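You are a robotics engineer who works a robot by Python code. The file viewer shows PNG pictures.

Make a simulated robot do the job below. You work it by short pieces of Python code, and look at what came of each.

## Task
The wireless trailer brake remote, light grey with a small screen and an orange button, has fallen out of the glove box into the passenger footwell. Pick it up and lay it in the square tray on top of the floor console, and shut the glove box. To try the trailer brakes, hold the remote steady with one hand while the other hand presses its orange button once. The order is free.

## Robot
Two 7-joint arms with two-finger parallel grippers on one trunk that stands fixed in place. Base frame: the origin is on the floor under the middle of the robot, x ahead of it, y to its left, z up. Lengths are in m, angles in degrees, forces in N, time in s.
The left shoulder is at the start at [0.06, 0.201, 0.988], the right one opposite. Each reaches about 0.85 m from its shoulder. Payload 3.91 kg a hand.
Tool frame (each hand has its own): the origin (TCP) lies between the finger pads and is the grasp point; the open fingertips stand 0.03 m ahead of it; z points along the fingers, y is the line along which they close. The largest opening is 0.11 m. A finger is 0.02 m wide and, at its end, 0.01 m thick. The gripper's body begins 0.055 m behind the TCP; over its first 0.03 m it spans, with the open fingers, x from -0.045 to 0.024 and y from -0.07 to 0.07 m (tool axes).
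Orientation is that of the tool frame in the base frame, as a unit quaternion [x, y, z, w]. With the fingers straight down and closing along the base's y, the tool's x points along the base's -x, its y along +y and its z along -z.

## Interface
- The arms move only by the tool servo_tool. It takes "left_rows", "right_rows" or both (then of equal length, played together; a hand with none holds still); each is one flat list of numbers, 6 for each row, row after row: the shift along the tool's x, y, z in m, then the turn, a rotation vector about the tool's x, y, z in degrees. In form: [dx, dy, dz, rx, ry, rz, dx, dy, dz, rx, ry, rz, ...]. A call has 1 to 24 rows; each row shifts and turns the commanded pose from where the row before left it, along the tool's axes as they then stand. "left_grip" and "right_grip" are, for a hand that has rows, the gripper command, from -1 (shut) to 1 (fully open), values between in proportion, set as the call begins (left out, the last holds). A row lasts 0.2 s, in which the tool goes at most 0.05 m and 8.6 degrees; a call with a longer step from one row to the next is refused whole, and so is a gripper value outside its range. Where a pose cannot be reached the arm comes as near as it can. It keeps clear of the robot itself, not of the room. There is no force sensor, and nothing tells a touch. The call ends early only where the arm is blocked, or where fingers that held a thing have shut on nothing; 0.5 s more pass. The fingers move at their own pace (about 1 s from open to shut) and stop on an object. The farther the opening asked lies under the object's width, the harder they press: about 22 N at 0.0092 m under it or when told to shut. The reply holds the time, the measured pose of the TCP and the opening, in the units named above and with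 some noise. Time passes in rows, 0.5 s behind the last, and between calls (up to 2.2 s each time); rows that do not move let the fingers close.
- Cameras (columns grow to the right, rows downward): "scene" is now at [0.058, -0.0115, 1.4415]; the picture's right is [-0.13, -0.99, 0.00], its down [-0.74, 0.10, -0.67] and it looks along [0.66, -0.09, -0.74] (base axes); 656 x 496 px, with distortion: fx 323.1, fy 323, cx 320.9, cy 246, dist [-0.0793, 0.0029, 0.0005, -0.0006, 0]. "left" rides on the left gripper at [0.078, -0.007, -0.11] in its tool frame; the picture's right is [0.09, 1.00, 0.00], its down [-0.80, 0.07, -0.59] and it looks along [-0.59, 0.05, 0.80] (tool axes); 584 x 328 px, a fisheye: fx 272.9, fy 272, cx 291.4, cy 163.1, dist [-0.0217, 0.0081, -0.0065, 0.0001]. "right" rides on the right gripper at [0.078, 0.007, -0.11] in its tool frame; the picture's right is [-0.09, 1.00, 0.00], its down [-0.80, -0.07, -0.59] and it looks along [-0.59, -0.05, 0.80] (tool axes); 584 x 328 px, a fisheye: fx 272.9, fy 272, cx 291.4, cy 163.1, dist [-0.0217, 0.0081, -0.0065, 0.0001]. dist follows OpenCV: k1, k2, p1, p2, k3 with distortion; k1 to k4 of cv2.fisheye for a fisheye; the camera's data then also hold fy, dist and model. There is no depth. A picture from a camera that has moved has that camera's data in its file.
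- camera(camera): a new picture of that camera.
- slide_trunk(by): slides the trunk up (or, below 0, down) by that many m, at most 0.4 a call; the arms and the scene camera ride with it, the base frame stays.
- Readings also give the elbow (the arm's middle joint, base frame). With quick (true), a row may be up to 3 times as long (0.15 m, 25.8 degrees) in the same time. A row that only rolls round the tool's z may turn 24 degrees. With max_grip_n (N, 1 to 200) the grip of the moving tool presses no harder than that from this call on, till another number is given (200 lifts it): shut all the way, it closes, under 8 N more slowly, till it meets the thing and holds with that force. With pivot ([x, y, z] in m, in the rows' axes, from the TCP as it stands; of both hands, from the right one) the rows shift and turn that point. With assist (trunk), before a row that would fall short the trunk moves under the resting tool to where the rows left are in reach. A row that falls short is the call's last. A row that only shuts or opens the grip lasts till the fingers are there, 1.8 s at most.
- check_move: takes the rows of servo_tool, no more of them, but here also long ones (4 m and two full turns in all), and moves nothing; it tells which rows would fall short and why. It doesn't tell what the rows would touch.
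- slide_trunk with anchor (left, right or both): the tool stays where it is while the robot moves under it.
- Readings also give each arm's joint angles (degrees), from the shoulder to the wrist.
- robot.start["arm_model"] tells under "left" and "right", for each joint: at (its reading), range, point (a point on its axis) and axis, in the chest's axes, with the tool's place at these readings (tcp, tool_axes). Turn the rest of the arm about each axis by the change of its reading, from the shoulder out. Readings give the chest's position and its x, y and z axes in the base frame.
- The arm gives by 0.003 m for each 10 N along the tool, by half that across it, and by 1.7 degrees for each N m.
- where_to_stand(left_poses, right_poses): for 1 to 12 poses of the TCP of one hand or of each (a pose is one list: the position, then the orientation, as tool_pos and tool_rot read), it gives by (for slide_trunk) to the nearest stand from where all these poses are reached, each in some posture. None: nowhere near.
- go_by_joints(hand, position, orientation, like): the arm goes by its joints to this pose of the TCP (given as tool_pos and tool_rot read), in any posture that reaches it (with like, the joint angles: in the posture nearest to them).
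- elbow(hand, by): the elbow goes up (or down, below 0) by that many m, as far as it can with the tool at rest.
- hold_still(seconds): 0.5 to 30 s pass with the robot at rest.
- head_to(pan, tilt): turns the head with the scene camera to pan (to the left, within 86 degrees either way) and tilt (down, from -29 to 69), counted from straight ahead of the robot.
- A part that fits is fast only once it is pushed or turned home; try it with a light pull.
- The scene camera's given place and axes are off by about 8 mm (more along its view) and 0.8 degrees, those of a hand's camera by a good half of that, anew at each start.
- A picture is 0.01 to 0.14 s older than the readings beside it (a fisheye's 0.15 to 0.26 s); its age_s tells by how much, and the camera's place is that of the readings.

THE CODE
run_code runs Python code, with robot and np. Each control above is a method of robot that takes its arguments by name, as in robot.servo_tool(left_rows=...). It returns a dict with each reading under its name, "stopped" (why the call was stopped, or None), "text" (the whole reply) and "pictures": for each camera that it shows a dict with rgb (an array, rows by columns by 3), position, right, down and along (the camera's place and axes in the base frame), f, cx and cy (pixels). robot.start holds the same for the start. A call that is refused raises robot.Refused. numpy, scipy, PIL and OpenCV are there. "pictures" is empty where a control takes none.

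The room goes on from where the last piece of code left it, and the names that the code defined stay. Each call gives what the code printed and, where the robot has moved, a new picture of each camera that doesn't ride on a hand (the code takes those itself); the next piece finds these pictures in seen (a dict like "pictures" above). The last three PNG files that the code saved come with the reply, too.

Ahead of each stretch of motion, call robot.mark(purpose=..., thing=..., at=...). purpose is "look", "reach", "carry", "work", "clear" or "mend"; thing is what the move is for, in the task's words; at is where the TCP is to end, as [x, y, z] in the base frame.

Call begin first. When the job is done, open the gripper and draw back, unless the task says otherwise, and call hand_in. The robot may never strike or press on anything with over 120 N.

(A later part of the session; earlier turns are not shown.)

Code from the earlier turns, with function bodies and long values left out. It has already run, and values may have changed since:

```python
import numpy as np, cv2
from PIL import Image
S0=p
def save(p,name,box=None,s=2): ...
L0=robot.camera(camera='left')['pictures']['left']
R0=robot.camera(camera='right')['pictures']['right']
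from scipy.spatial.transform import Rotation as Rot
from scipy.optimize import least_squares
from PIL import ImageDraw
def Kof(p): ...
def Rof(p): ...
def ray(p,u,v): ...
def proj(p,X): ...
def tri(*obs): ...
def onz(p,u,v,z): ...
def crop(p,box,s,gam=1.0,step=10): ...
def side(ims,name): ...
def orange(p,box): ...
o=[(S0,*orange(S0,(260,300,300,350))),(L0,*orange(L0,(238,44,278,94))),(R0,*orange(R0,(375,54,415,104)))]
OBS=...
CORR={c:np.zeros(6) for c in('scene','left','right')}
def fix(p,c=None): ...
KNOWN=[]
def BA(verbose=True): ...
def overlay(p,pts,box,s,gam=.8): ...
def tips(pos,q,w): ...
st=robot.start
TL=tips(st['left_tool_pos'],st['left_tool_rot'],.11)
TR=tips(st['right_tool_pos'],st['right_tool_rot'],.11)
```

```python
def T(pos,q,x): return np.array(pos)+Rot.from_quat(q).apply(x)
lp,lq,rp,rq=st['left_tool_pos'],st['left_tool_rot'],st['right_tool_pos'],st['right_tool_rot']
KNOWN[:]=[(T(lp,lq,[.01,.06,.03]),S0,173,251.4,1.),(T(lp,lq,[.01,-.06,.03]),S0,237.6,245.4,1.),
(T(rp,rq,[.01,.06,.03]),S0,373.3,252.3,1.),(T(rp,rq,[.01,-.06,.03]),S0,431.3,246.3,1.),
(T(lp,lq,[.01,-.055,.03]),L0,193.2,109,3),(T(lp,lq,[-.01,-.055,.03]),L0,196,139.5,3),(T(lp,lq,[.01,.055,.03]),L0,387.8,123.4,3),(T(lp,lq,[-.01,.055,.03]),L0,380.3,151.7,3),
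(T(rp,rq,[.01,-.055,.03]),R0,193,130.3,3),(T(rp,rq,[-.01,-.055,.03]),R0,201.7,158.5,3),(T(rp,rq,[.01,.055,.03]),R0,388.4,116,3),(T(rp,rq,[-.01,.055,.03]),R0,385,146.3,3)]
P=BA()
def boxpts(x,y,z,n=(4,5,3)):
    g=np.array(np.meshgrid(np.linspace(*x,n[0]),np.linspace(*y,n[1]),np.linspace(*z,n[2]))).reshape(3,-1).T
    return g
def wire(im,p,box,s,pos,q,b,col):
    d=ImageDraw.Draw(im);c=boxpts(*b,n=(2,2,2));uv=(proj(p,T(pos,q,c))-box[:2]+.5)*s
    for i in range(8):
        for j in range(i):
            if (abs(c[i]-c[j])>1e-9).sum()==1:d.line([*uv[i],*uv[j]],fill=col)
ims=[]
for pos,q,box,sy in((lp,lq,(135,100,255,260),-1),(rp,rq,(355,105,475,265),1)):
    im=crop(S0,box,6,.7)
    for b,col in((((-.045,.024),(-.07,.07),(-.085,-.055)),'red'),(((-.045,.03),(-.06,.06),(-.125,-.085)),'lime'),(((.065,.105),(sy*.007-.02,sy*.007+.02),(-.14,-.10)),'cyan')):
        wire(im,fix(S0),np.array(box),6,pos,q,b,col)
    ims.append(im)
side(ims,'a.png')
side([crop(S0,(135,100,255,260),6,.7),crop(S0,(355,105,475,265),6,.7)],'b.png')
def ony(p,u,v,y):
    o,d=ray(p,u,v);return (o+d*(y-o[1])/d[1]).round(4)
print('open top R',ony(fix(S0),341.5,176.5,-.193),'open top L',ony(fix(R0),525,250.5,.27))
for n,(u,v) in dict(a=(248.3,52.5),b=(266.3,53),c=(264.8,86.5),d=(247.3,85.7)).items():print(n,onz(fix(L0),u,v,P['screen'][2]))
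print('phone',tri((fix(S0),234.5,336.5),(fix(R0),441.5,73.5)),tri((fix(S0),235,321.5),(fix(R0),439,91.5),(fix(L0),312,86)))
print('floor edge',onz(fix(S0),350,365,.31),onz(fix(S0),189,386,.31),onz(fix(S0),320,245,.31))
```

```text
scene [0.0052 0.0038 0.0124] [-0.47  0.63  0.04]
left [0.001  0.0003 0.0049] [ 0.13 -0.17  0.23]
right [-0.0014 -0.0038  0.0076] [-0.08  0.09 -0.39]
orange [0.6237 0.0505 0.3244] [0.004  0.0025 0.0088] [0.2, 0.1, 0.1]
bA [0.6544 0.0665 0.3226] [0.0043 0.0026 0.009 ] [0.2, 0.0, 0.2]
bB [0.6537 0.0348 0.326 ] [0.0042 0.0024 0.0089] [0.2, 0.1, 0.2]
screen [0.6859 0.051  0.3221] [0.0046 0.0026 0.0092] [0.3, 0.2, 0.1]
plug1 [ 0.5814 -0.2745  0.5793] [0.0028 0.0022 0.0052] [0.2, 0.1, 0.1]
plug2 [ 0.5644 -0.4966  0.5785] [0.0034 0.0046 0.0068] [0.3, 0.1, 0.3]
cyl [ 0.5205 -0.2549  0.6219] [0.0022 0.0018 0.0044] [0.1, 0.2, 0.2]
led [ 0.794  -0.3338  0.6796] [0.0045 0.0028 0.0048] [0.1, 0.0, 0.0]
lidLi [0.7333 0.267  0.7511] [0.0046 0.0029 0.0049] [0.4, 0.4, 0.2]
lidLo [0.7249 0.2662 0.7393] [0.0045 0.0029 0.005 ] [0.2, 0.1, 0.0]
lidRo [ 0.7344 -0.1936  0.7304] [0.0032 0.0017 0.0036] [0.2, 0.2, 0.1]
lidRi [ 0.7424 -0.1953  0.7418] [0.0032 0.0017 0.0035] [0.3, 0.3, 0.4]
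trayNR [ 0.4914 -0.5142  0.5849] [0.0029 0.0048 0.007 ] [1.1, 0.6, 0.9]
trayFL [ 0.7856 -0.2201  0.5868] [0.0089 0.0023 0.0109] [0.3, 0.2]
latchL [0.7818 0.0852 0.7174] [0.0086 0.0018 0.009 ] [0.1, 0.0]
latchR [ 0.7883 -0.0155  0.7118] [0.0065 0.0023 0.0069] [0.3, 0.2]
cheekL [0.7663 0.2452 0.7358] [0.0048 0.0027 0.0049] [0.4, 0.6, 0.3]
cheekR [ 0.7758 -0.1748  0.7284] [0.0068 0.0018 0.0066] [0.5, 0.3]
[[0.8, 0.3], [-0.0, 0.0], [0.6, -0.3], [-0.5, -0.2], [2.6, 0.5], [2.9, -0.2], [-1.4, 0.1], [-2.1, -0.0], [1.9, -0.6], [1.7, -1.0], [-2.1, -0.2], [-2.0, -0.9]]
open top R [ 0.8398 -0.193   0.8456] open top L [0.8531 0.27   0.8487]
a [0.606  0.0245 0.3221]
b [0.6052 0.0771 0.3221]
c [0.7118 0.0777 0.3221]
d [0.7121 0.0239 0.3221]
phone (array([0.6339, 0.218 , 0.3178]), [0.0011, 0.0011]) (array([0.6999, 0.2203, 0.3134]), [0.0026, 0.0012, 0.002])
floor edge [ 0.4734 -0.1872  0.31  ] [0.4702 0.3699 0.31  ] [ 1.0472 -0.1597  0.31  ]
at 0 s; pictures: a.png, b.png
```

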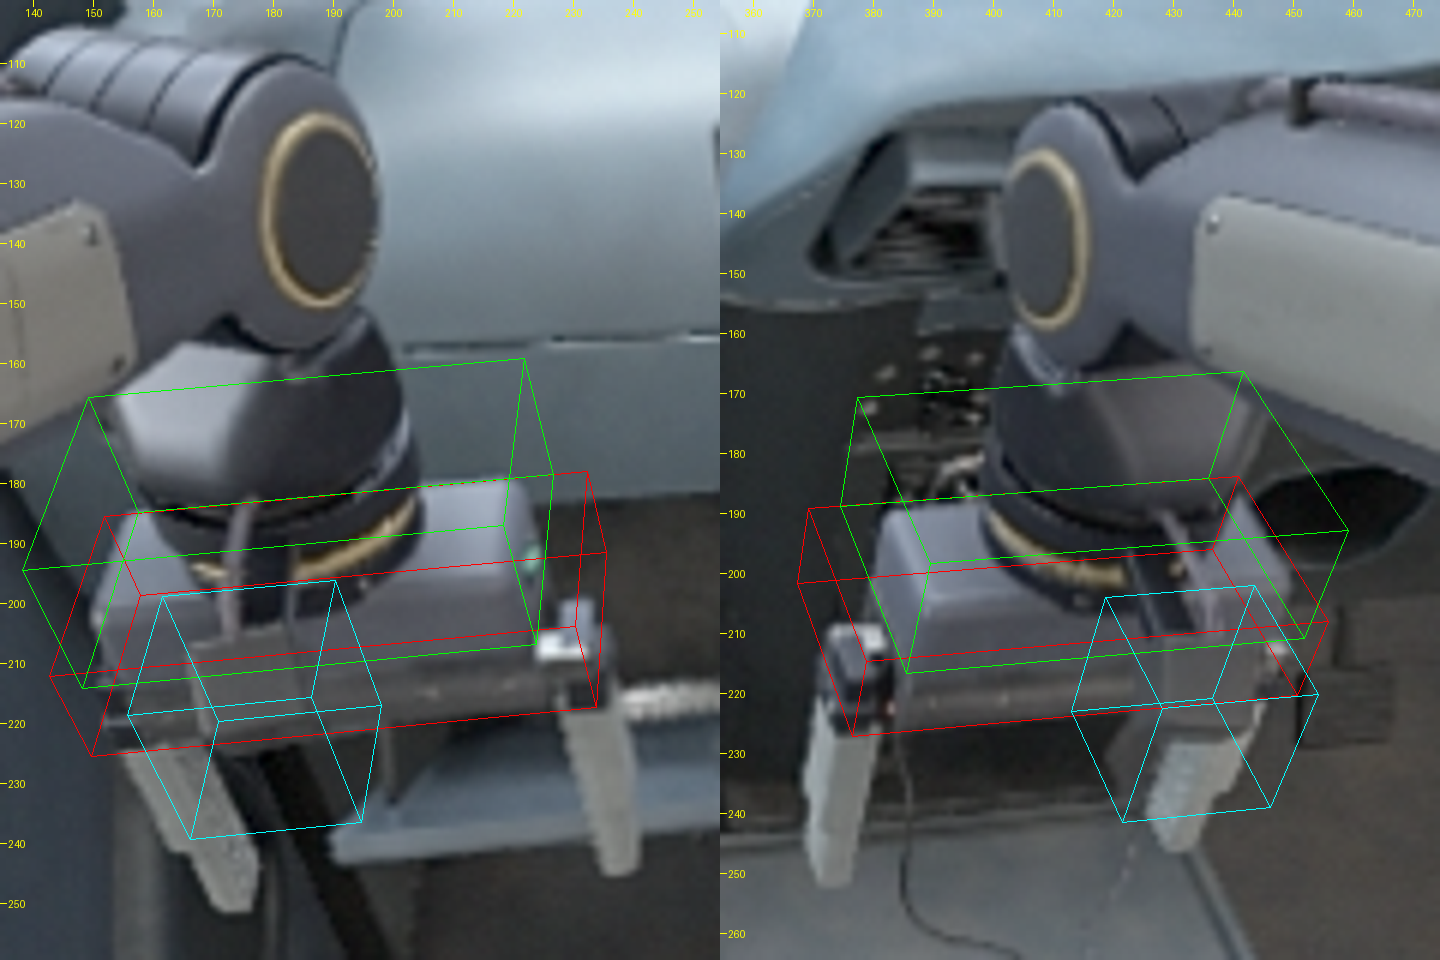

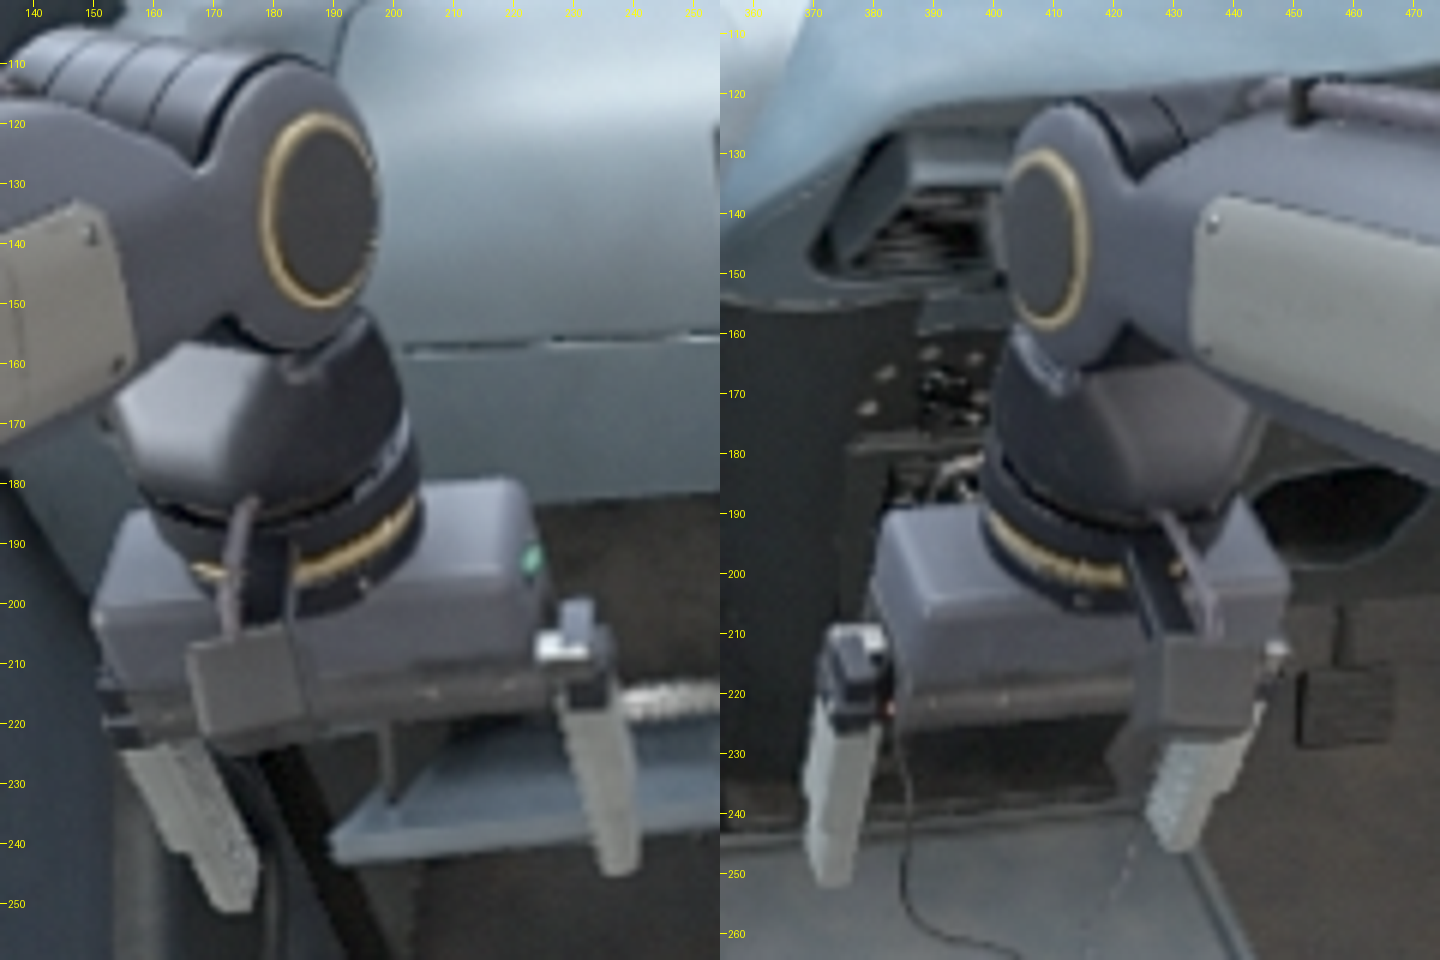

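```python
ZT=0.579
cab1=np.array([onz(fix(S0),u,v,ZT) for u,v in[(377.8,296),(375,287),(371,278),(372,271),(378,268.5),(388,272),(400,273.5),(405,268),(401,263),(389,260),(385,252)]])
cab2=np.array([onz(fix(S0),u,v,ZT) for u,v in[(447,293),(443,284),(438,275),(430,270),(420,267.5),(415,260),(421,251)]])
print(cab1[:,:2].round(3).tolist());print(cab2[:,:2].round(3).tolist())
print('tray inner',[onz(fix(S0),u,v,ZT+.005).round(3).tolist() for u,v in[(368,321),(459,308),(351,248)]])
def ori(az,tilt,roll=0):
    # fingers point down, leaning forward by tilt toward azimuth az; camera on the low side
    return Rot.from_euler('z',az,degrees=True)*Rot.from_euler('y',-tilt,degrees=True)*Rot.from_quat([0,1,0,0])*Rot.from_euler('z',roll,degrees=True)
def hand_boxes(w):
    return [((-.01,.01),(w/2,w/2+.01),(0,.03)),((-.01,.01),(-w/2-.01,-w/2),(0,.03)),((-.01,.01),(w/2,w/2+.016),(-.055,0)),((-.01,.01),(-w/2-.016,-w/2),(-.055,0)),((-.045,.024),(-.07,.07),(-.105,-.055))]
def hand_caps(sy): return [([0,0,-.13],[0,0,-.205],.05),([.078,sy*.007,-.11],[.10,sy*.009,-.14],.019)]
def hand_pts(w,sy,fingers=True):
    p=[np.c_[b_,np.zeros(len(b_))] for b_ in [boxpts(*b,n=(3,7 if i==4 else 2,4)) for i,b in enumerate(hand_boxes(w)) if fingers or i==4]]
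    for a,b,r in hand_caps(sy): p.append(np.c_[np.linspace(a,b,4),np.full(4,r)])
    return np.vstack(p)
def dbox(X,b):
    b=np.array(b);q=abs(X-b.mean(1))-(b[:,1]-b[:,0])/2
    return np.linalg.norm(np.maximum(q,0),axis=1)+np.minimum(q.max(1),0)
def dcap(X,a,b,r):
    a=np.array(a,float);b=np.array(b,float);t=np.clip((X-a)@(b-a)/((b-a)@(b-a)),0,1)
    return np.linalg.norm(X-a-t[:,None]*(b-a),axis=1)-r
def dhand(X,pos,R,w,sy):
    x=R.inv().apply(X-pos)
    return np.min([dbox(x,b) for b in hand_boxes(w)]+[dcap(x,*c) for c in hand_caps(sy)],0)
def denv(X):
    return np.min([dbox(X,((.48,.8),(-.525,-.21),(.3,.59))),dcap(X,[.5205,-.255,.58],[.5205,-.255,.615],.016)],0)
def evalcfg(bx,by,psi,al,th,az,roll=0,zs=.82,pr=False):
    B=np.array([bx,by,ZT+.022]);u=np.array([np.cos(np.radians(psi)),np.sin(np.radians(psi)),0])
    RH=ori(psi,al);pH=B+u*0.004+[0,0,-.018]-RH.apply([.01,0,.03])
    RP=ori(az,th,roll);pP=B-RP.apply([.01,0,.03])
    hp=hand_pts(0,-1);X=pP+RP.apply(hp[:,:3]);dhh=(dhand(X,pH,RH,.056,1)-hp[:,3])
    hp2=hand_pts(0,-1,False);X2=pP+RP.apply(hp2[:,:3]);dbb=(dhand(X2,pH,RH,.056,1)-hp2[:,3]).min()
    de=(denv(X2)-hp2[:,3]).min()
    h3=hand_pts(.056,1,False);X3=pH+RH.apply(h3[:,:3]);de2=(denv(X3)-h3[:,3]).min()
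    dbb=min(dbb,(dhand(X3,pP,RP,0,-1)-h3[:,3]).min())
    rl=np.linalg.norm(pP+RP.apply([0,0,-.205])-[.061,.201,zs]);rr=np.linalg.norm(pH+RH.apply([0,0,-.205])-[.061,-.202,zs])
    Rr=Rot.from_euler('z',psi,degrees=True)
    obs=np.vstack([cab1,cab2,[[.5205,-.268,ZT]]]);dc=dbox(Rr.inv().apply(obs-B),((-.021,.091),(-.028,.028),(-1,1))).min()
    cor=B+Rr.apply(boxpts((-.021,.091),(-.028,.028),(0,0),(2,2,1)));drim=min(cor[:,0].min()-.497,cor[:,1].min()+.51)
    return dict(fing=dhh.min(),body=dbb,envL=de,envR=de2,rl=rl,rr=rr,cab=dc,rim=drim)
import itertools
out=[]
for bx,by,psi,al,th,az in itertools.product([.54,.555,.57],[-.39,-.41,-.43],[50,60,70,80,90],[35,40,45],[35,40,45],[-50,-60,-70,-80,-90]):
    e=evalcfg(bx,by,psi,al,th,az)
    m=min(e['fing']+.01,e['body'],e['envL']-.005,e['envR']-.005,.645-e['rl'],.645-e['rr'],e['cab'],e['rim'])
    out.append((m,(bx,by,psi,al,th,az),e))
out.sort(key=lambda x:-x[0])
for m,c,e in out[:14]:print(round(m,3),c,{k:round(float(v),3) for k,v in e.items()})
am=robot.start['arm_model']['left']['point'];print(np.linalg.norm(np.subtract(am[3],am[1])),np.linalg.norm(np.subtract(am[5],am[3])))
```

```text
[[0.577, -0.275], [0.611, -0.274], [0.647, -0.27], [0.674, -0.28], [0.682, -0.302], [0.663, -0.332], [0.652, -0.369], [0.672, -0.393], [0.694, -0.386], [0.712, -0.349], [0.749, -0.345]]
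[[0.557, -0.496], [0.592, -0.497], [0.628, -0.494], [0.652, -0.474], [0.667, -0.444], [0.7, -0.438], [0.736, -0.473]]
tray inner [[0.494, -0.223, 0.584], [0.496, -0.509, 0.584], [0.778, -0.23, 0.584]]
0.015 (0.54, -0.39, 90, 45, 40, -70) {'fing': 0.013, 'body': 0.017, 'envL': 0.026, 'envR': 0.026, 'rl': 0.628, 'rr': 0.593, 'cab': 0.026, 'rim': 0.015}
0.015 (0.54, -0.41, 90, 45, 45, -70) {'fing': 0.014, 'body': 0.022, 'envL': 0.021, 'envR': 0.033, 'rl': 0.629, 'rr': 0.604, 'cab': 0.045, 'rim': 0.015}
0.014 (0.54, -0.41, 90, 40, 45, -70) {'fing': 0.014, 'body': 0.014, 'envL': 0.021, 'envR': 0.042, 'rl': 0.629, 'rr': 0.594, 'cab': 0.045, 'rim': 0.015}
0.013 (0.54, -0.39, 90, 45, 45, -60) {'fing': 0.012, 'body': 0.013, 'envL': 0.036, 'envR': 0.026, 'rl': 0.606, 'rr': 0.593, 'cab': 0.026, 'rim': 0.015}
0.013 (0.555, -0.39, 90, 45, 45, -60) {'fing': 0.012, 'body': 0.013, 'envL': 0.024, 'envR': 0.026, 'rl': 0.616, 'rr': 0.605, 'cab': 0.024, 'rim': 0.03}
0.013 (0.54, -0.41, 90, 45, 45, -60) {'fing': 0.012, 'body': 0.013, 'envL': 0.042, 'envR': 0.033, 'rl': 0.621, 'rr': 0.604, 'cab': 0.045, 'rim': 0.015}
0.013 (0.555, -0.41, 90, 45, 45, -60) {'fing': 0.012, 'body': 0.013, 'envL': 0.031, 'envR': 0.033, 'rl': 0.631, 'rr': 0.616, 'cab': 0.044, 'rim': 0.03}
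0.013 (0.54, -0.39, 90, 40, 45, -70) {'fing': 0.014, 'body': 0.014, 'envL': 0.018, 'envR': 0.038, 'rl': 0.614, 'rr': 0.582, 'cab': 0.026, 'rim': 0.015}
0.013 (0.54, -0.39, 90, 45, 45, -70) {'fing': 0.014, 'body': 0.022, 'envL': 0.018, 'envR': 0.026, 'rl': 0.614, 'rr': 0.593, 'cab': 0.026, 'rim': 0.015}
0.012 (0.54, -0.39, 80, 45, 45, -70) {'fing': 0.012, 'body': 0.013, 'envL': 0.018, 'envR': 0.025, 'rl': 0.614, 'rr': 0.57, 'cab': 0.029, 'rim': 0.012}
0.012 (0.54, -0.41, 80, 45, 45, -70) {'fing': 0.012, 'body': 0.013, 'envL': 0.021, 'envR': 0.031, 'rl': 0.629, 'rr': 0.582, 'cab': 0.048, 'rim': 0.012}
0.009 (0.57, -0.39, 90, 45, 45, -60) {'fing': 0.012, 'body': 0.013, 'envL': 0.014, 'envR': 0.026, 'rl': 0.626, 'rr': 0.617, 'cab': 0.024, 'rim': 0.045}
0.009 (0.54, -0.39, 80, 45, 40, -70) {'fing': 0.009, 'body': 0.009, 'envL': 0.026, 'envR': 0.025, 'rl': 0.628, 'rr': 0.57, 'cab': 0.029, 'rim': 0.012}
0.009 (0.54, -0.39, 90, 45, 40, -60) {'fing': 0.009, 'body': 0.009, 'envL': 0.043, 'envR': 0.026, 'rl': 0.62, 'rr': 0.593, 'cab': 0.026, 'rim': 0.015}
0.33798215929246916 0.3120264732358458
at 0 s; pictures: none, as the robot has not moved
```

```python
side([crop(S0,(480,90,656,270),4.5,0.55,20),crop(R0,(0,130,130,328),4,0.6,20)],'a.png')
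def rows_between(p0,R0_,way):
    rows=[];p=np.array(p0,float);R=R0_
    for q,Q in way:
        rows+=list(R.inv().apply(np.array(q)-p))+list(np.degrees((R.inv()*Q).as_rotvec()));p=np.array(q,float);R=Q
    return [float(x) for x in rows]
dz=np.array([0,0,.17])
al=45
Rg=ori(0,al);pg=np.array([.629,.051,.307])-Rg.apply([.01,0,.03])
def cfg(B,psi,al,th,az):
    B=np.array(B);u=np.array([np.cos(np.radians(psi)),np.sin(np.radians(psi)),0])
    RH=ori(psi,al);pH=B+u*0.005+[0,0,-.018]-RH.apply([.01,0,.03])
    RP=ori(az,th);pP=B-RP.apply([.01,0,.03]);return pH,RH,pP,RP
Q0=Rot.from_quat([0,1,0,0])
for name,c in(('tray',cfg([.545,-.41,.6],90,45,45,-65)),('air',cfg([.53,-.15,.72],85,45,45,-85))):
    pH,RH,pP,RP=c
    rr=rows_between(rp,Q0,[(pg+dz+[-.03,0,.1],Rg),(pg+dz,Rg),(np.array([.55,-.05,.7])+dz,ori(45,45)),(pH+dz+[0,0,.05],RH),(pH+dz,RH),(pH+dz,RH),(pH+dz,RH)])
    lr=rows_between(lp,Q0,[(lp,Q0)]*5+[(pP+dz+[0,.02,.03],RP),(pP+dz-[0,0,.005],RP)])
    print(name,robot.check_move(left_rows=lr,right_rows=rr)['text'])
print(robot.where_to_stand(right_poses=[list(pg)+list(Rg.as_quat())])['text'])
```

```text
tray every row is in reach
air every row is in reach
by: -0.3
at 0 s; pictures: scene, a.png
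```

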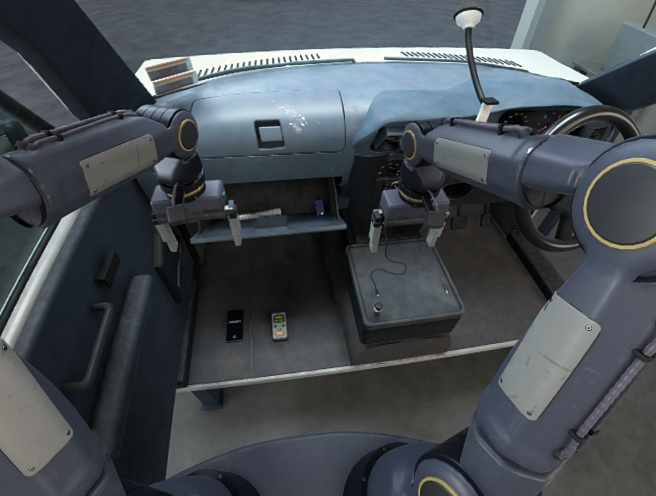

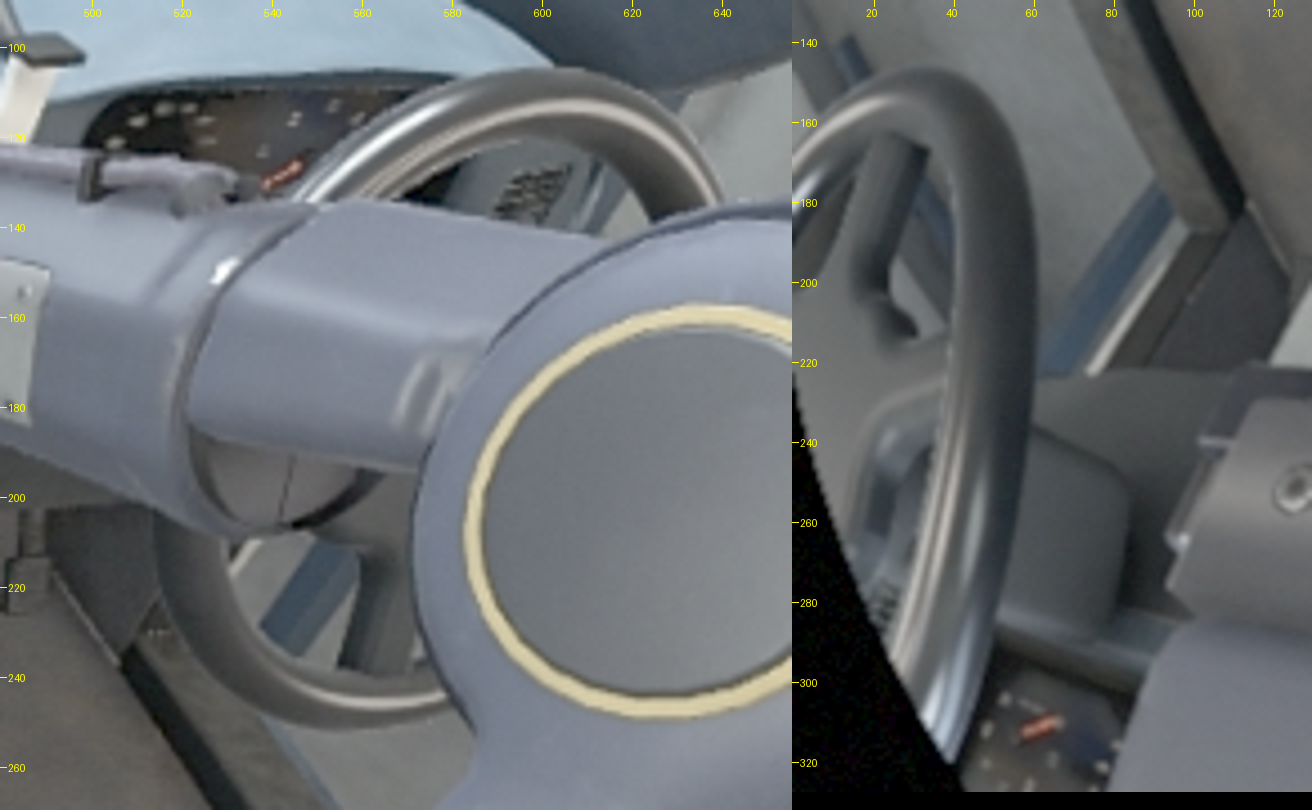

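```python
print(tri((fix(S0),560,237),(fix(R0),25.5,165)),tri((fix(S0),542,128),(fix(R0),61.5,311)))
OBS['dashlamp']=[(S0,542.2,128),(R0,61.5,311)]
rs=[ray(fix(S0),u,v) for u,v in[(521,210),(526,227),(540,241),(560,245),(575,244),(553,133),(575,117),(600,111),(620,117),(632,133)]]+[ray(fix(R0),u,v) for u,v in[(5,170),(18,157),(32,155),(45,168),(50,200),(48,240),(42,280),(36,303)]]
def circ(x,n=720):
    t=np.linspace(0,2*np.pi,n);return x[:3]+x[3]*(np.outer(np.cos(t),[0,1,0])+np.outer(np.sin(t),[np.sin(x[4]),0,np.cos(x[4])]))
def res(x):
    C=circ(x,3000);return [np.linalg.norm(np.cross(C-o,d),axis=1).min() for o,d in rs]
s=least_squares(res,[.55,-.72,.97,.18,.7],diff_step=1e-3);print(s.x,s.fun.round(3));WHEEL=circ(s.x,100)
pH,RH,pP,RP=cfg([.545,-.41,.6],90,45,45,-65)
for lift in(0,.05,.1):
    w=pH+RH.apply([0,0,-.205])+[0,0,lift];print(w,dcap(WHEEL,w,[.28,-.45,.9],.05).min())
```

```text
(array([ 0.5467, -0.7584,  0.8129]), [0.0006, 0.0006]) (array([ 0.8608, -0.8238,  0.9674]), [0.0011, 0.0011])
[ 0.61477333 -0.7924534   0.94608838  0.18228978  0.4141032 ] [0.001 0.002 0.    0.002 0.002 0.002 0.002 0.001 0.001 0.001 0.001 0.002
 0.002 0.002 0.001 0.    0.002 0.003]
[ 0.545      -0.56409903  0.75524116] 0.0739637215007766
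[ 0.545      -0.56409903  0.80524116] 0.0453691340966815
[ 0.545      -0.56409903  0.85524116] 0.026772241925958826
at 0 s; pictures: none, as the robot has not moved
```

```python
from scipy.spatial.transform import Slerp
from scipy.special import comb
ST=dict(robot.start)
def upd(r):
    ST.update({k:v for k,v in r.items() if k!='pictures'});return r
def pose(h): return np.array(ST[h+'_tool_pos']),Rot.from_quat(ST[h+'_tool_rot'])
def bez(pts,t):
    pts=np.array(pts,float);n=len(pts)-1
    return sum(comb(n,i)*((1-t)**(n-i)*t**i)[:,None]*pts[i] for i in range(n+1))
def curve(pts,Ra,Rb,n=None,v=.04,w=7.):
    t=np.linspace(0,1,400);C=bez(pts,t);s=np.r_[0,np.cumsum(np.linalg.norm(np.diff(C,axis=0),axis=1))]
    ang=np.degrees((Ra.inv()*Rb).magnitude())
    def prof(n):
        k=np.arange(n);a=np.minimum(1,np.minimum(k+1,n-k)/2.5);return np.cumsum(a)/a.sum(),a.max()/a.sum()
    if n is None:
        n=1
        while prof(n)[1]*s[-1]>v or prof(n)[1]*ang>w:n+=1
    f=prof(n)[0];f[-1]=1;tt=np.interp(f*s[-1],s,t) if s[-1]>1e-6 else f
    Rs=Slerp([0,1],Rot.concatenate([Ra,Rb]))(f)
    return [(p,Rs[i]) for i,p in enumerate(bez(pts,tt))]
def denv2(X):
    lid=np.min([dcap(X,[x,-.195,z],[x,.27,z],.012) for x,z in np.linspace([.733,.74],[.92,.61],12)],0)
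    return dict(console=dbox(X,((.48,.8),(-.525,-.205),(.3,.59))),cyl=dcap(X,[.5205,-.255,.58],[.5205,-.255,.615],.016),floor=dbox(X,((.46,1.2),(-1,.4),(.25,.305))),tunnel=dbox(X,((.47,1.2),(-.55,-.17),(.3,.47))),lid=lid,dash=dbox(X,((.79,1.2),(-1,.4),(.85,1.1))),stack=dbox(X,((.72,1.2),(-.55,-.21),(.6,1.1))),door=.32-X[:,1],wheel=np.linalg.norm(X[:,None]-WHEEL,axis=2).min(1)-.02)
def clear(path,h,w,other=None,ow=.11,extra=None):
    sy=1 if h=='right' else -1;hp=hand_pts(w,sy);m={}
    if extra is not None: hp=np.vstack([hp,np.c_[extra,np.zeros(len(extra))]])
    for i,(p,R) in enumerate(path):
        X=p+R.apply(hp[:,:3]);d=denv2(X)
        if other is not None:
            o=other[i] if isinstance(other,list) else other;d['other']=dhand(X,o[0],o[1],ow,-sy)
        for k,x in d.items():m[k]=min(m.get(k,9),round(float((x-hp[:,3]).min()),3))
    return m
def go(**kw):
    a={}
    for h in('left','right'):
        if h in kw: a[h+'_rows']=rows_between(*pose(h),kw.pop(h))
    r=upd(robot.servo_tool(**a,**kw));print(r['text']);return r
def snap(c):
    r=robot.camera(camera=c);p=r['pictures'][c];p['cam']=c;return p
p0=np.array(rp)-[0,0,.2]
W1=np.array([.545,.04,.50]);RW1=ori(0,33)
path=curve([p0,[.48,-.09,.72],[.52,.02,.58],W1],Q0,RW1)
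print(len(path),clear(path,'right',.11,(np.array(lp)-[0,0,.2],Q0)),pg)
print(robot.check_move(right_rows=rows_between(p0,Q0,path+[(pg,Rg)]))['text'])
```

```text
12 {'console': 0.08, 'cyl': 0.08, 'floor': 0.164, 'tunnel': 0.132, 'lid': 0.196, 'dash': 0.273, 'stack': 0.203, 'door': 0.209, 'wheel': 0.31, 'other': 0.039} [0.61485786 0.051      0.33528427]
every row is in reach
at 0 s; pictures: scene
```

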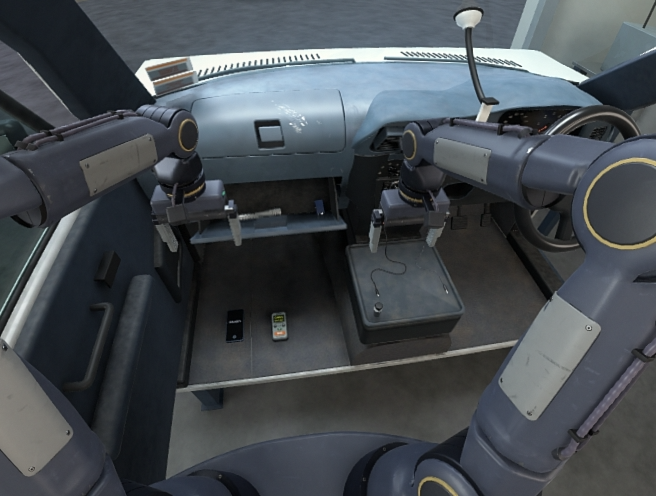

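```python
robot.mark(purpose='reach',thing='trailer brake remote',at=[float(x) for x in pg])
r=upd(robot.slide_trunk(by=-0.2));print(r['text'])
S1,L1,R1=snap('scene'),snap('left'),snap('right')
crop(L1,(0,0,584,328),2.5,.7,20).save('l.png');crop(R1,(0,0,584,328),2.5,.7,20).save('r.png');crop(S1,(130,60,500,330),4,.7,20).save('s.png')
```

```text
t: 3.0
left_tool_pos: [0.4941, 0.1397, 0.8027]
left_tool_rot: [0.0, 1.0, 0.0, 0.0]
left_gripper_width: 0.11
left_joint angles: [-16.7, 28.5, 0.7, 82.5, -20.1, 76.1, 23.4]
left_elbow: [0.2162, 0.2582, 1.083]
right_tool_pos: [0.468, -0.2415, 0.773]
right_tool_rot: [0.0, 1.0, 0.0, 0.0]
right_gripper_width: 0.1103
right_joint angles: [-15.9, 21.3, -15.8, 92.4, -15.5, 68.1, 7.0]
right_elbow: [0.1784, -0.2787, 1.0942]
trunk travel left (down, up): [-0.232, 0.358]
chest position: [0.0018, -0.0011, 0.7868]
chest axes: [[1.0, 0.0, -0.002], [0.0, 1.0, 0.0002], [0.002, -0.0002, 1.0]]
head pan, tilt: [-7.5, 48.0]
at 3 s; pictures: scene, l.png, r.png, s.png
```

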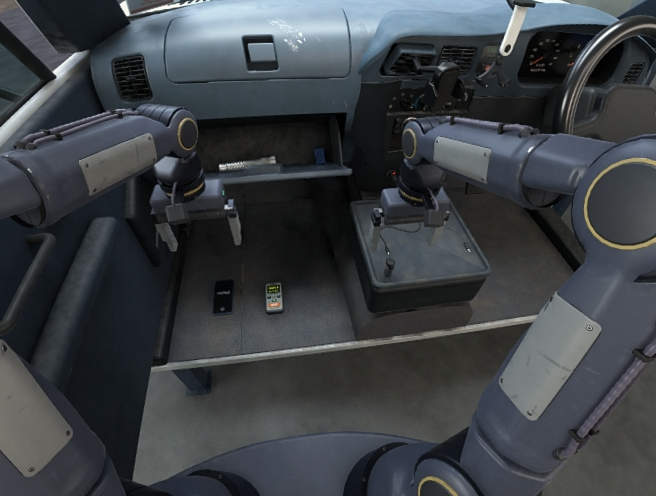

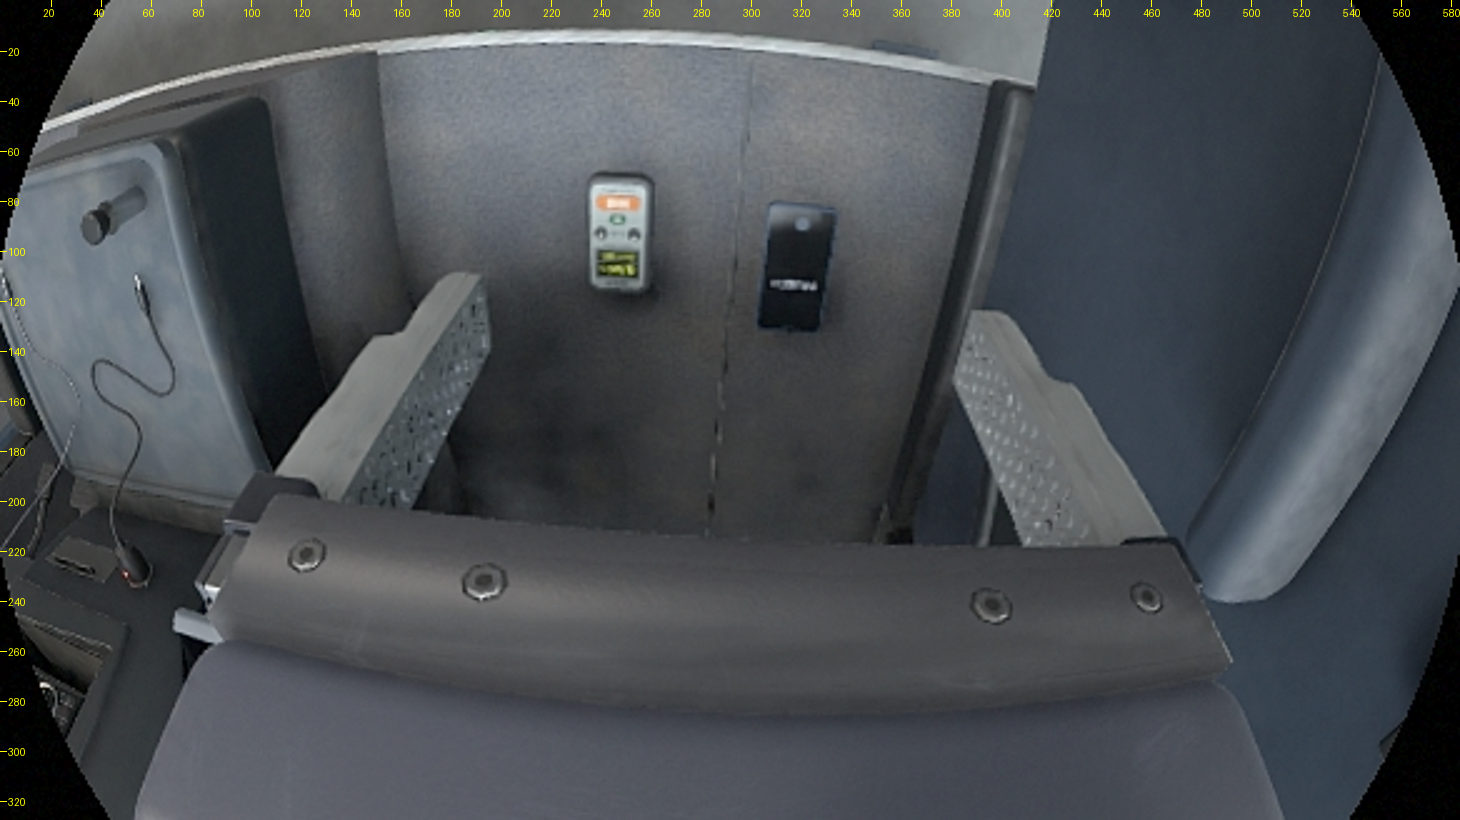

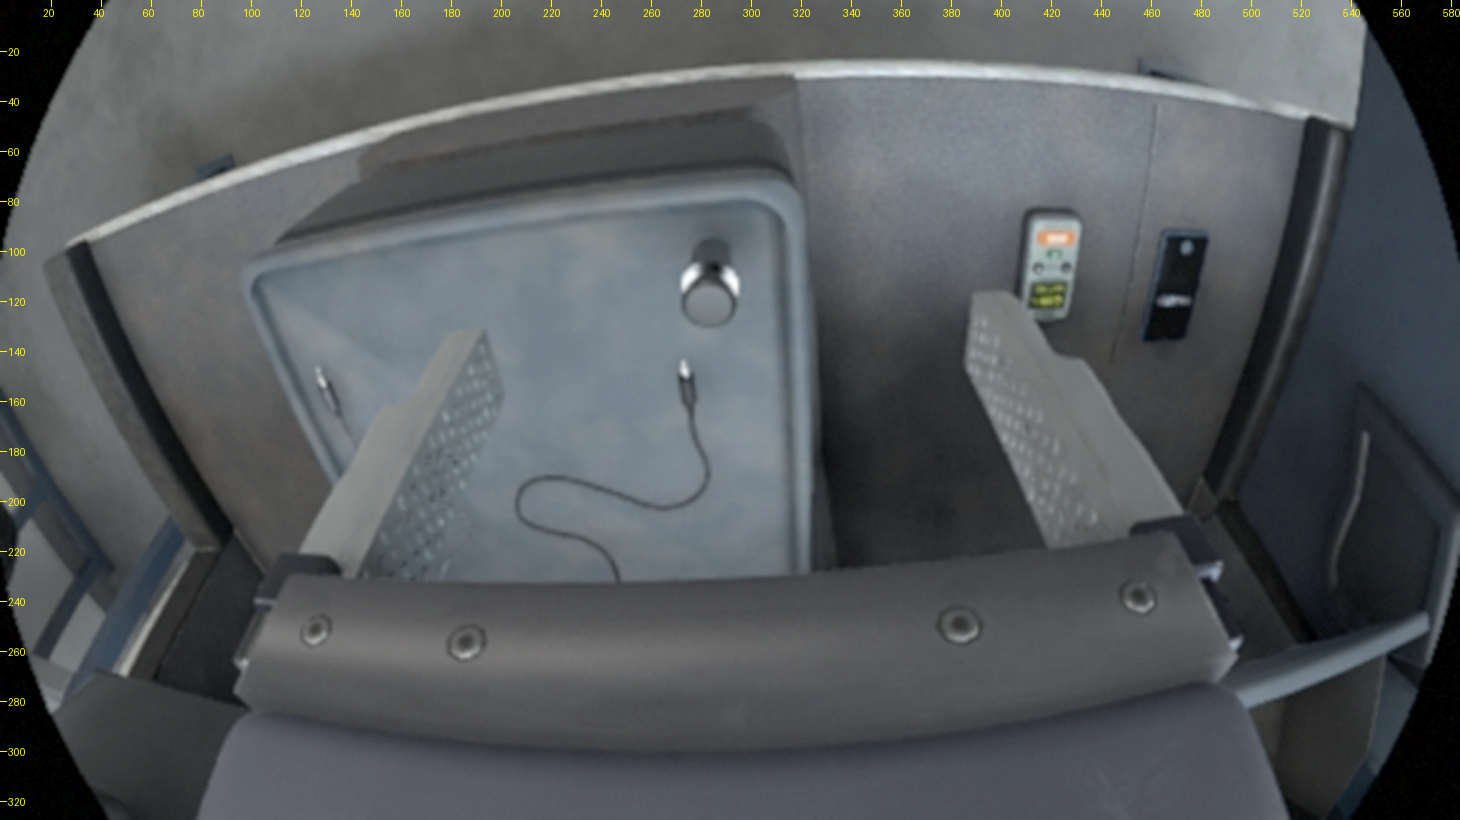

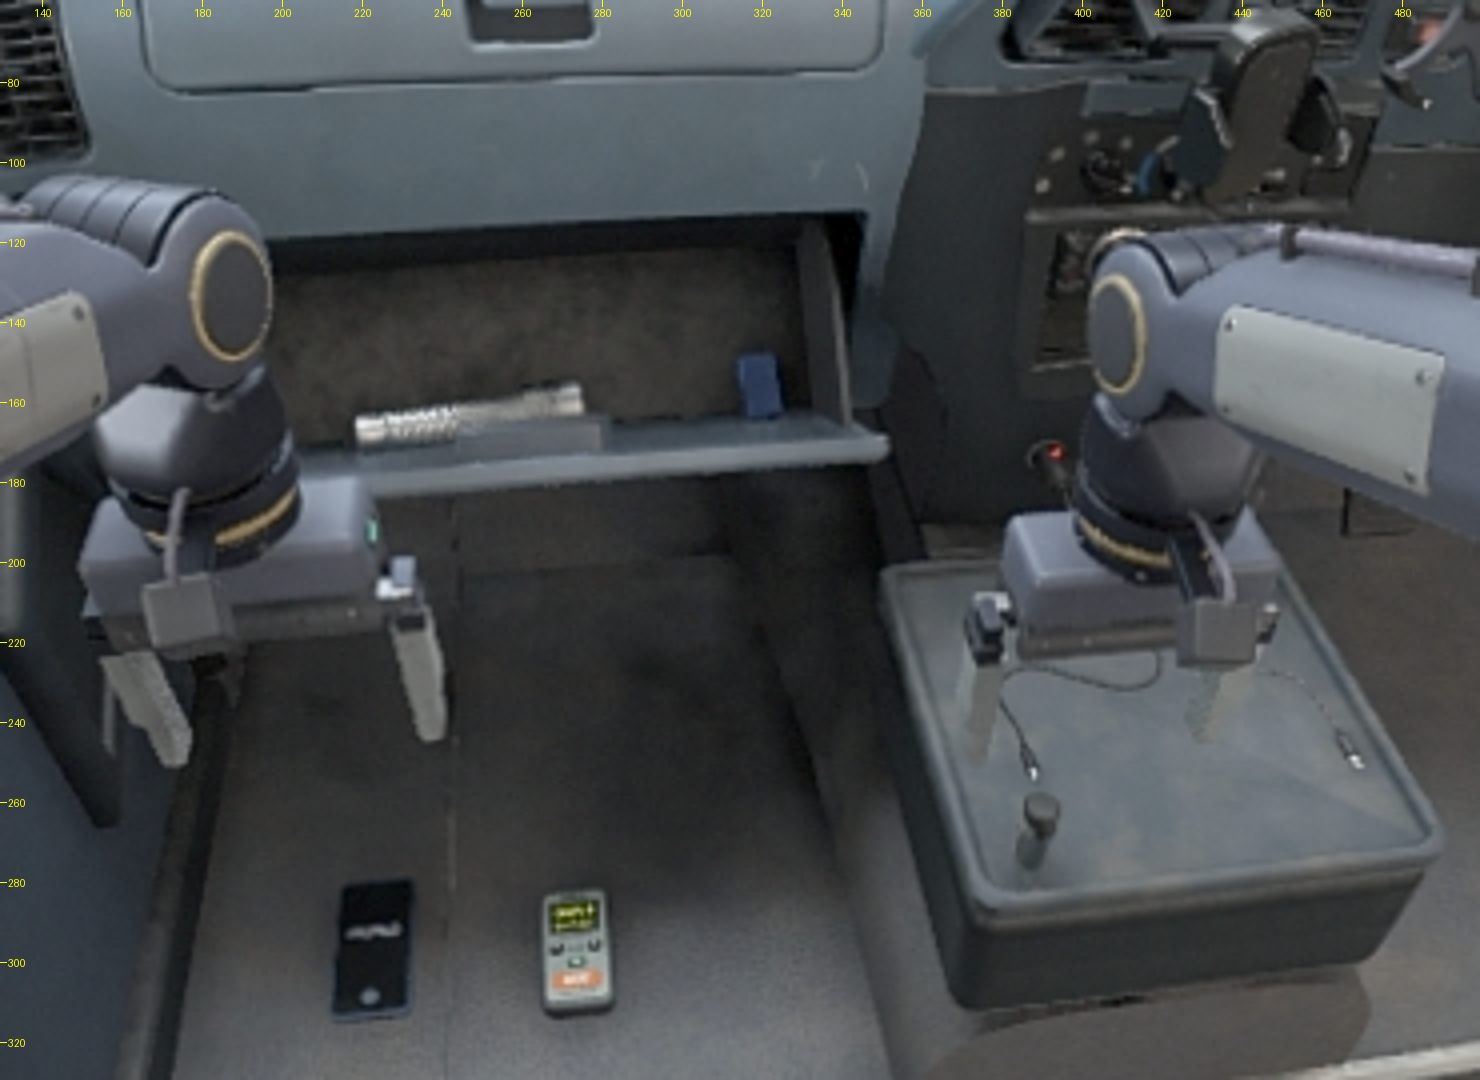

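```python
o=[(S1,*orange(S1,(260,295,290,315))),(L1,*orange(L1,(230,65,265,90))),(R1,*orange(R1,(405,80,440,105)))]
OBS['orange']+=o
OBS['bA']+=[(S1,268.6,296.6),(L1,253.1,93.1),(R1,426,106.5)]
OBS['bB']+=[(S1,278.1,295.7),(L1,239.9,92.8),(R1,415.1,106.5)]
OBS['plug1']+=[(S1,387.7,252.3),(L1,54.5,112.5),(R1,273.1,147.3)]
OBS['plug2']+=[(S1,468.3,249.5),(R1,127.8,150.5)]
OBS['cyl']+=[(S1,389.7,261.3),(L1,36.8,90.3),(R1,283,120.3)]
OBS['led']+=[(S1,393.3,172.5),(L1,49.7,229.5)]
OBS['lidRo']+=[(S1,351.3,173.5),(L1,69.8,242.7)]
OBS['lidRi']+=[(S1,351,168.5),(L1,69,252)]
OBS['lidLo']+=[(R1,570,244.5)];OBS['lidLi']+=[(R1,570.7,252.5)]
OBS['openR']=[(S0,341.5,176.5),(S1,345.5,112.2)]
OBS['phone']=[(S1,221.9,308.6),(L1,320.5,89.1),(R1,474.1,98.5),(R0,441.5,73.5)]
OBS['floorc']=[(S1,355.5,340.5),(L1,150.5,20.5),(R1,318,30)][1:]
P=BA()
side([crop(S1,(255,275,295,320),11),crop(L1,(225,62,270,122),9),crop(R1,(400,77,445,137),9)],'a.png')
W1=np.array([.555,.035,.46]);RW1=ori(0,36)
p0,Ra=pose('right')
path=curve([p0,[.48,-.10,.72],[.51,-.04,.56],W1],Ra,RW1)
print(len(path),clear(path,'right',.11,pose('left')))
print(robot.check_move(right_rows=rows_between(p0,Ra,path+[(pg,Rg)]))['text'])
```

```text
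scene [0.0043 0.0048 0.0115] [-0.39  0.77 -0.08]
left [0.0012 0.     0.0053] [ 0.09 -0.33  0.21]
right [ 0.0006 -0.0034  0.0066] [-0.14 -0.26 -0.45]
orange [0.6255 0.0481 0.32  ] [0.0024 0.0015 0.0039] [0.2, 0.2, 0.4, 0.4, 0.2, 0.4]
bA [0.6561 0.0638 0.3202] [0.0025 0.0015 0.004 ] [0.1, 0.3, 0.1, 0.5, 0.2, 0.3]
bB [0.6557 0.0326 0.3219] [0.0025 0.0015 0.0039] [0.1, 0.2, 0.1, 0.2, 0.1, 0.3]
screen [0.6876 0.0486 0.3192] [0.0035 0.002  0.0065] [0.2, 0.1, 0.1]
plug1 [ 0.5814 -0.2767  0.5798] [0.0019 0.0013 0.0025] [0.2, 0.3, 0.5, 1.1, 0.3, 0.9]
plug2 [ 0.5642 -0.4986  0.5804] [0.0026 0.0029 0.0036] [0.4, 0.2, 0.4, 0.4, 0.1]
cyl [ 0.52   -0.2565  0.6227] [0.0016 0.0011 0.0022] [0.1, 0.2, 0.7, 0.6, 0.4, 0.4]
led [ 0.7932 -0.3349  0.6822] [0.0028 0.0019 0.0025] [0.2, 0.4, 0.1, 0.1, 0.4]
lidLi [0.736  0.2667 0.7483] [0.0027 0.0018 0.0025] [0.6, 0.3, 0.4, 0.4]
lidLo [0.728  0.2665 0.7352] [0.0026 0.0018 0.0026] [0.2, 0.1, 0.5, 0.3]
lidRo [ 0.7337 -0.1948  0.7321] [0.0021 0.0014 0.002 ] [0.3, 0.3, 0.1, 0.3, 0.1]
lidRi [ 0.7423 -0.1959  0.7434] [0.0021 0.0014 0.002 ] [0.5, 0.6, 0.4, 0.4, 0.8]
trayNR [ 0.4913 -0.5167  0.5851] [0.0026 0.0038 0.0055] [1.3, 0.6, 0.9]
trayFL [ 0.786  -0.2221  0.5875] [0.0085 0.0019 0.0102] [0.5, 0.3]
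latchL [0.7824 0.0839 0.7167] [0.0082 0.0016 0.0086] [0.2, 0.1]
latchR [ 0.7887 -0.0169  0.7116] [0.0061 0.0022 0.0064] [0.4, 0.3]
cheekL [0.7679 0.2444 0.734 ] [0.0035 0.002  0.0034] [0.2, 0.5, 0.4]
cheekR [ 0.7748 -0.1761  0.7303] [0.0064 0.0016 0.006 ] [0.3, 0.2]
dashlamp [ 0.858  -0.8225  0.9723] [0.008  0.0089 0.004 ] [0.5, 0.4]
openR [ 0.8337 -0.1921  0.8509] [0.0105 0.0029 0.0064] [0.2, 0.1]
phone [0.6388 0.2193 0.3068] [0.0029 0.0021 0.0048] [0.2, 0.1, 0.5, 0.6]
floorc [ 0.4773 -0.1917  0.3013] [0.0019 0.0016 0.0043] [0.2, 0.1]
[[0.5, -0.1], [-0.3, -0.3], [0.1, -0.3], [-1.1, -0.1], [2.8, 0.7], [3.2, 0.1], [-0.7, 0.4], [-1.4, 0.3], [1.1, -1.4], [1.0, -2.0], [-4.2, -1.0], [-3.8, -1.7]]
13 {'console': 0.057, 'cyl': 0.069, 'floor': 0.125, 'tunnel': 0.095, 'lid': 0.2, 'dash': 0.274, 'stack': 0.202, 'door': 0.214, 'wheel': 0.311, 'other': 0.07}
every row is in reach
at 3 s; pictures: scene, a.png
```

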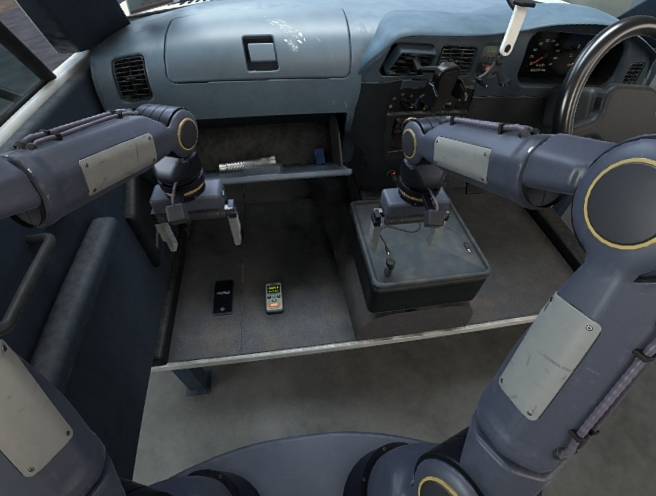

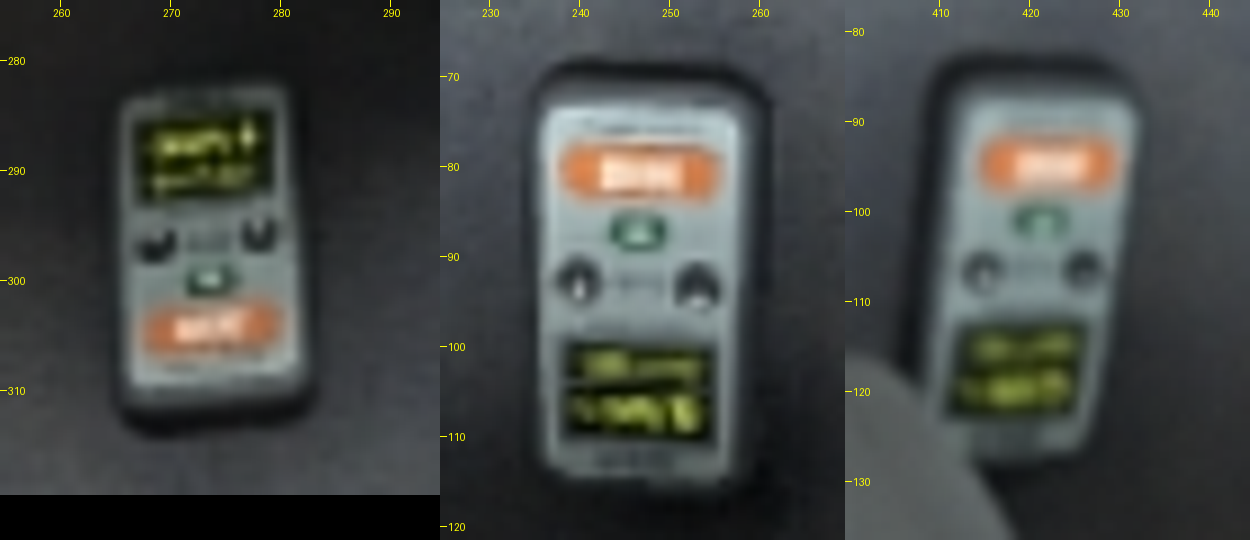

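```python
W1=np.array([.58,.046,.395]);RW1=ori(0,42)
path=curve([p0,[.48,-.09,.72],[.51,.0,.56],W1],Ra,RW1)
c=clear(path,'right',.11,pose('left'));print(len(path),c)
assert min(c.values())>.045
pg=np.array([.631,.048,.304])-Rg.apply([.01,0,.03])
robot.mark(purpose='reach',thing='trailer brake remote',at=[float(x) for x in pg])
r=go(right=path)
S2,L2,R2=snap('scene'),snap('left'),snap('right')
crop(L2,(0,0,584,328),2.5,.7,20).save('l.png');crop(R2,(0,0,584,328),2.5,.7,20).save('r.png');crop(R2,(225,20,345,140),9,.8,10).save('r2.png')
```

```text
15 {'console': 0.068, 'cyl': 0.075, 'floor': 0.061, 'tunnel': 0.105, 'lid': 0.2, 'dash': 0.274, 'stack': 0.204, 'door': 0.203, 'wheel': 0.311, 'other': 0.063}
t: 6.5
left_tool_pos: [0.4947, 0.1396, 0.8007]
left_tool_rot: [0.0, 1.0, 0.0, 0.0]
left_gripper_width: 0.11
left_joint angles: [-16.7, 28.6, 0.7, 82.5, -20.1, 76.0, 23.4]
left_elbow: [0.2162, 0.2582, 1.083]
right_tool_pos: [0.5795, 0.0454, 0.3933]
right_tool_rot: [0.002, 0.934, 0.001, 0.357]
right_gripper_width: 0.1103
right_joint angles: [-55.3, 106.9, -49.1, 75.8, -6.0, -7.3, 70.8]
right_elbow: [0.2419, 0.0812, 0.7882]
right joints allow a turn about the tool's z of: [270.0, -310.0]
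trunk travel left (down, up): [-0.232, 0.358]
chest position: [0.0025, 0.002, 0.7879]
chest axes: [[1.0, 0.0, -0.0022], [0.0, 1.0, -0.0009], [0.0022, 0.0009, 1.0]]
head pan, tilt: [-7.5, 48.0]
at 7 s; pictures: scene, l.png, r.png, r2.png
```

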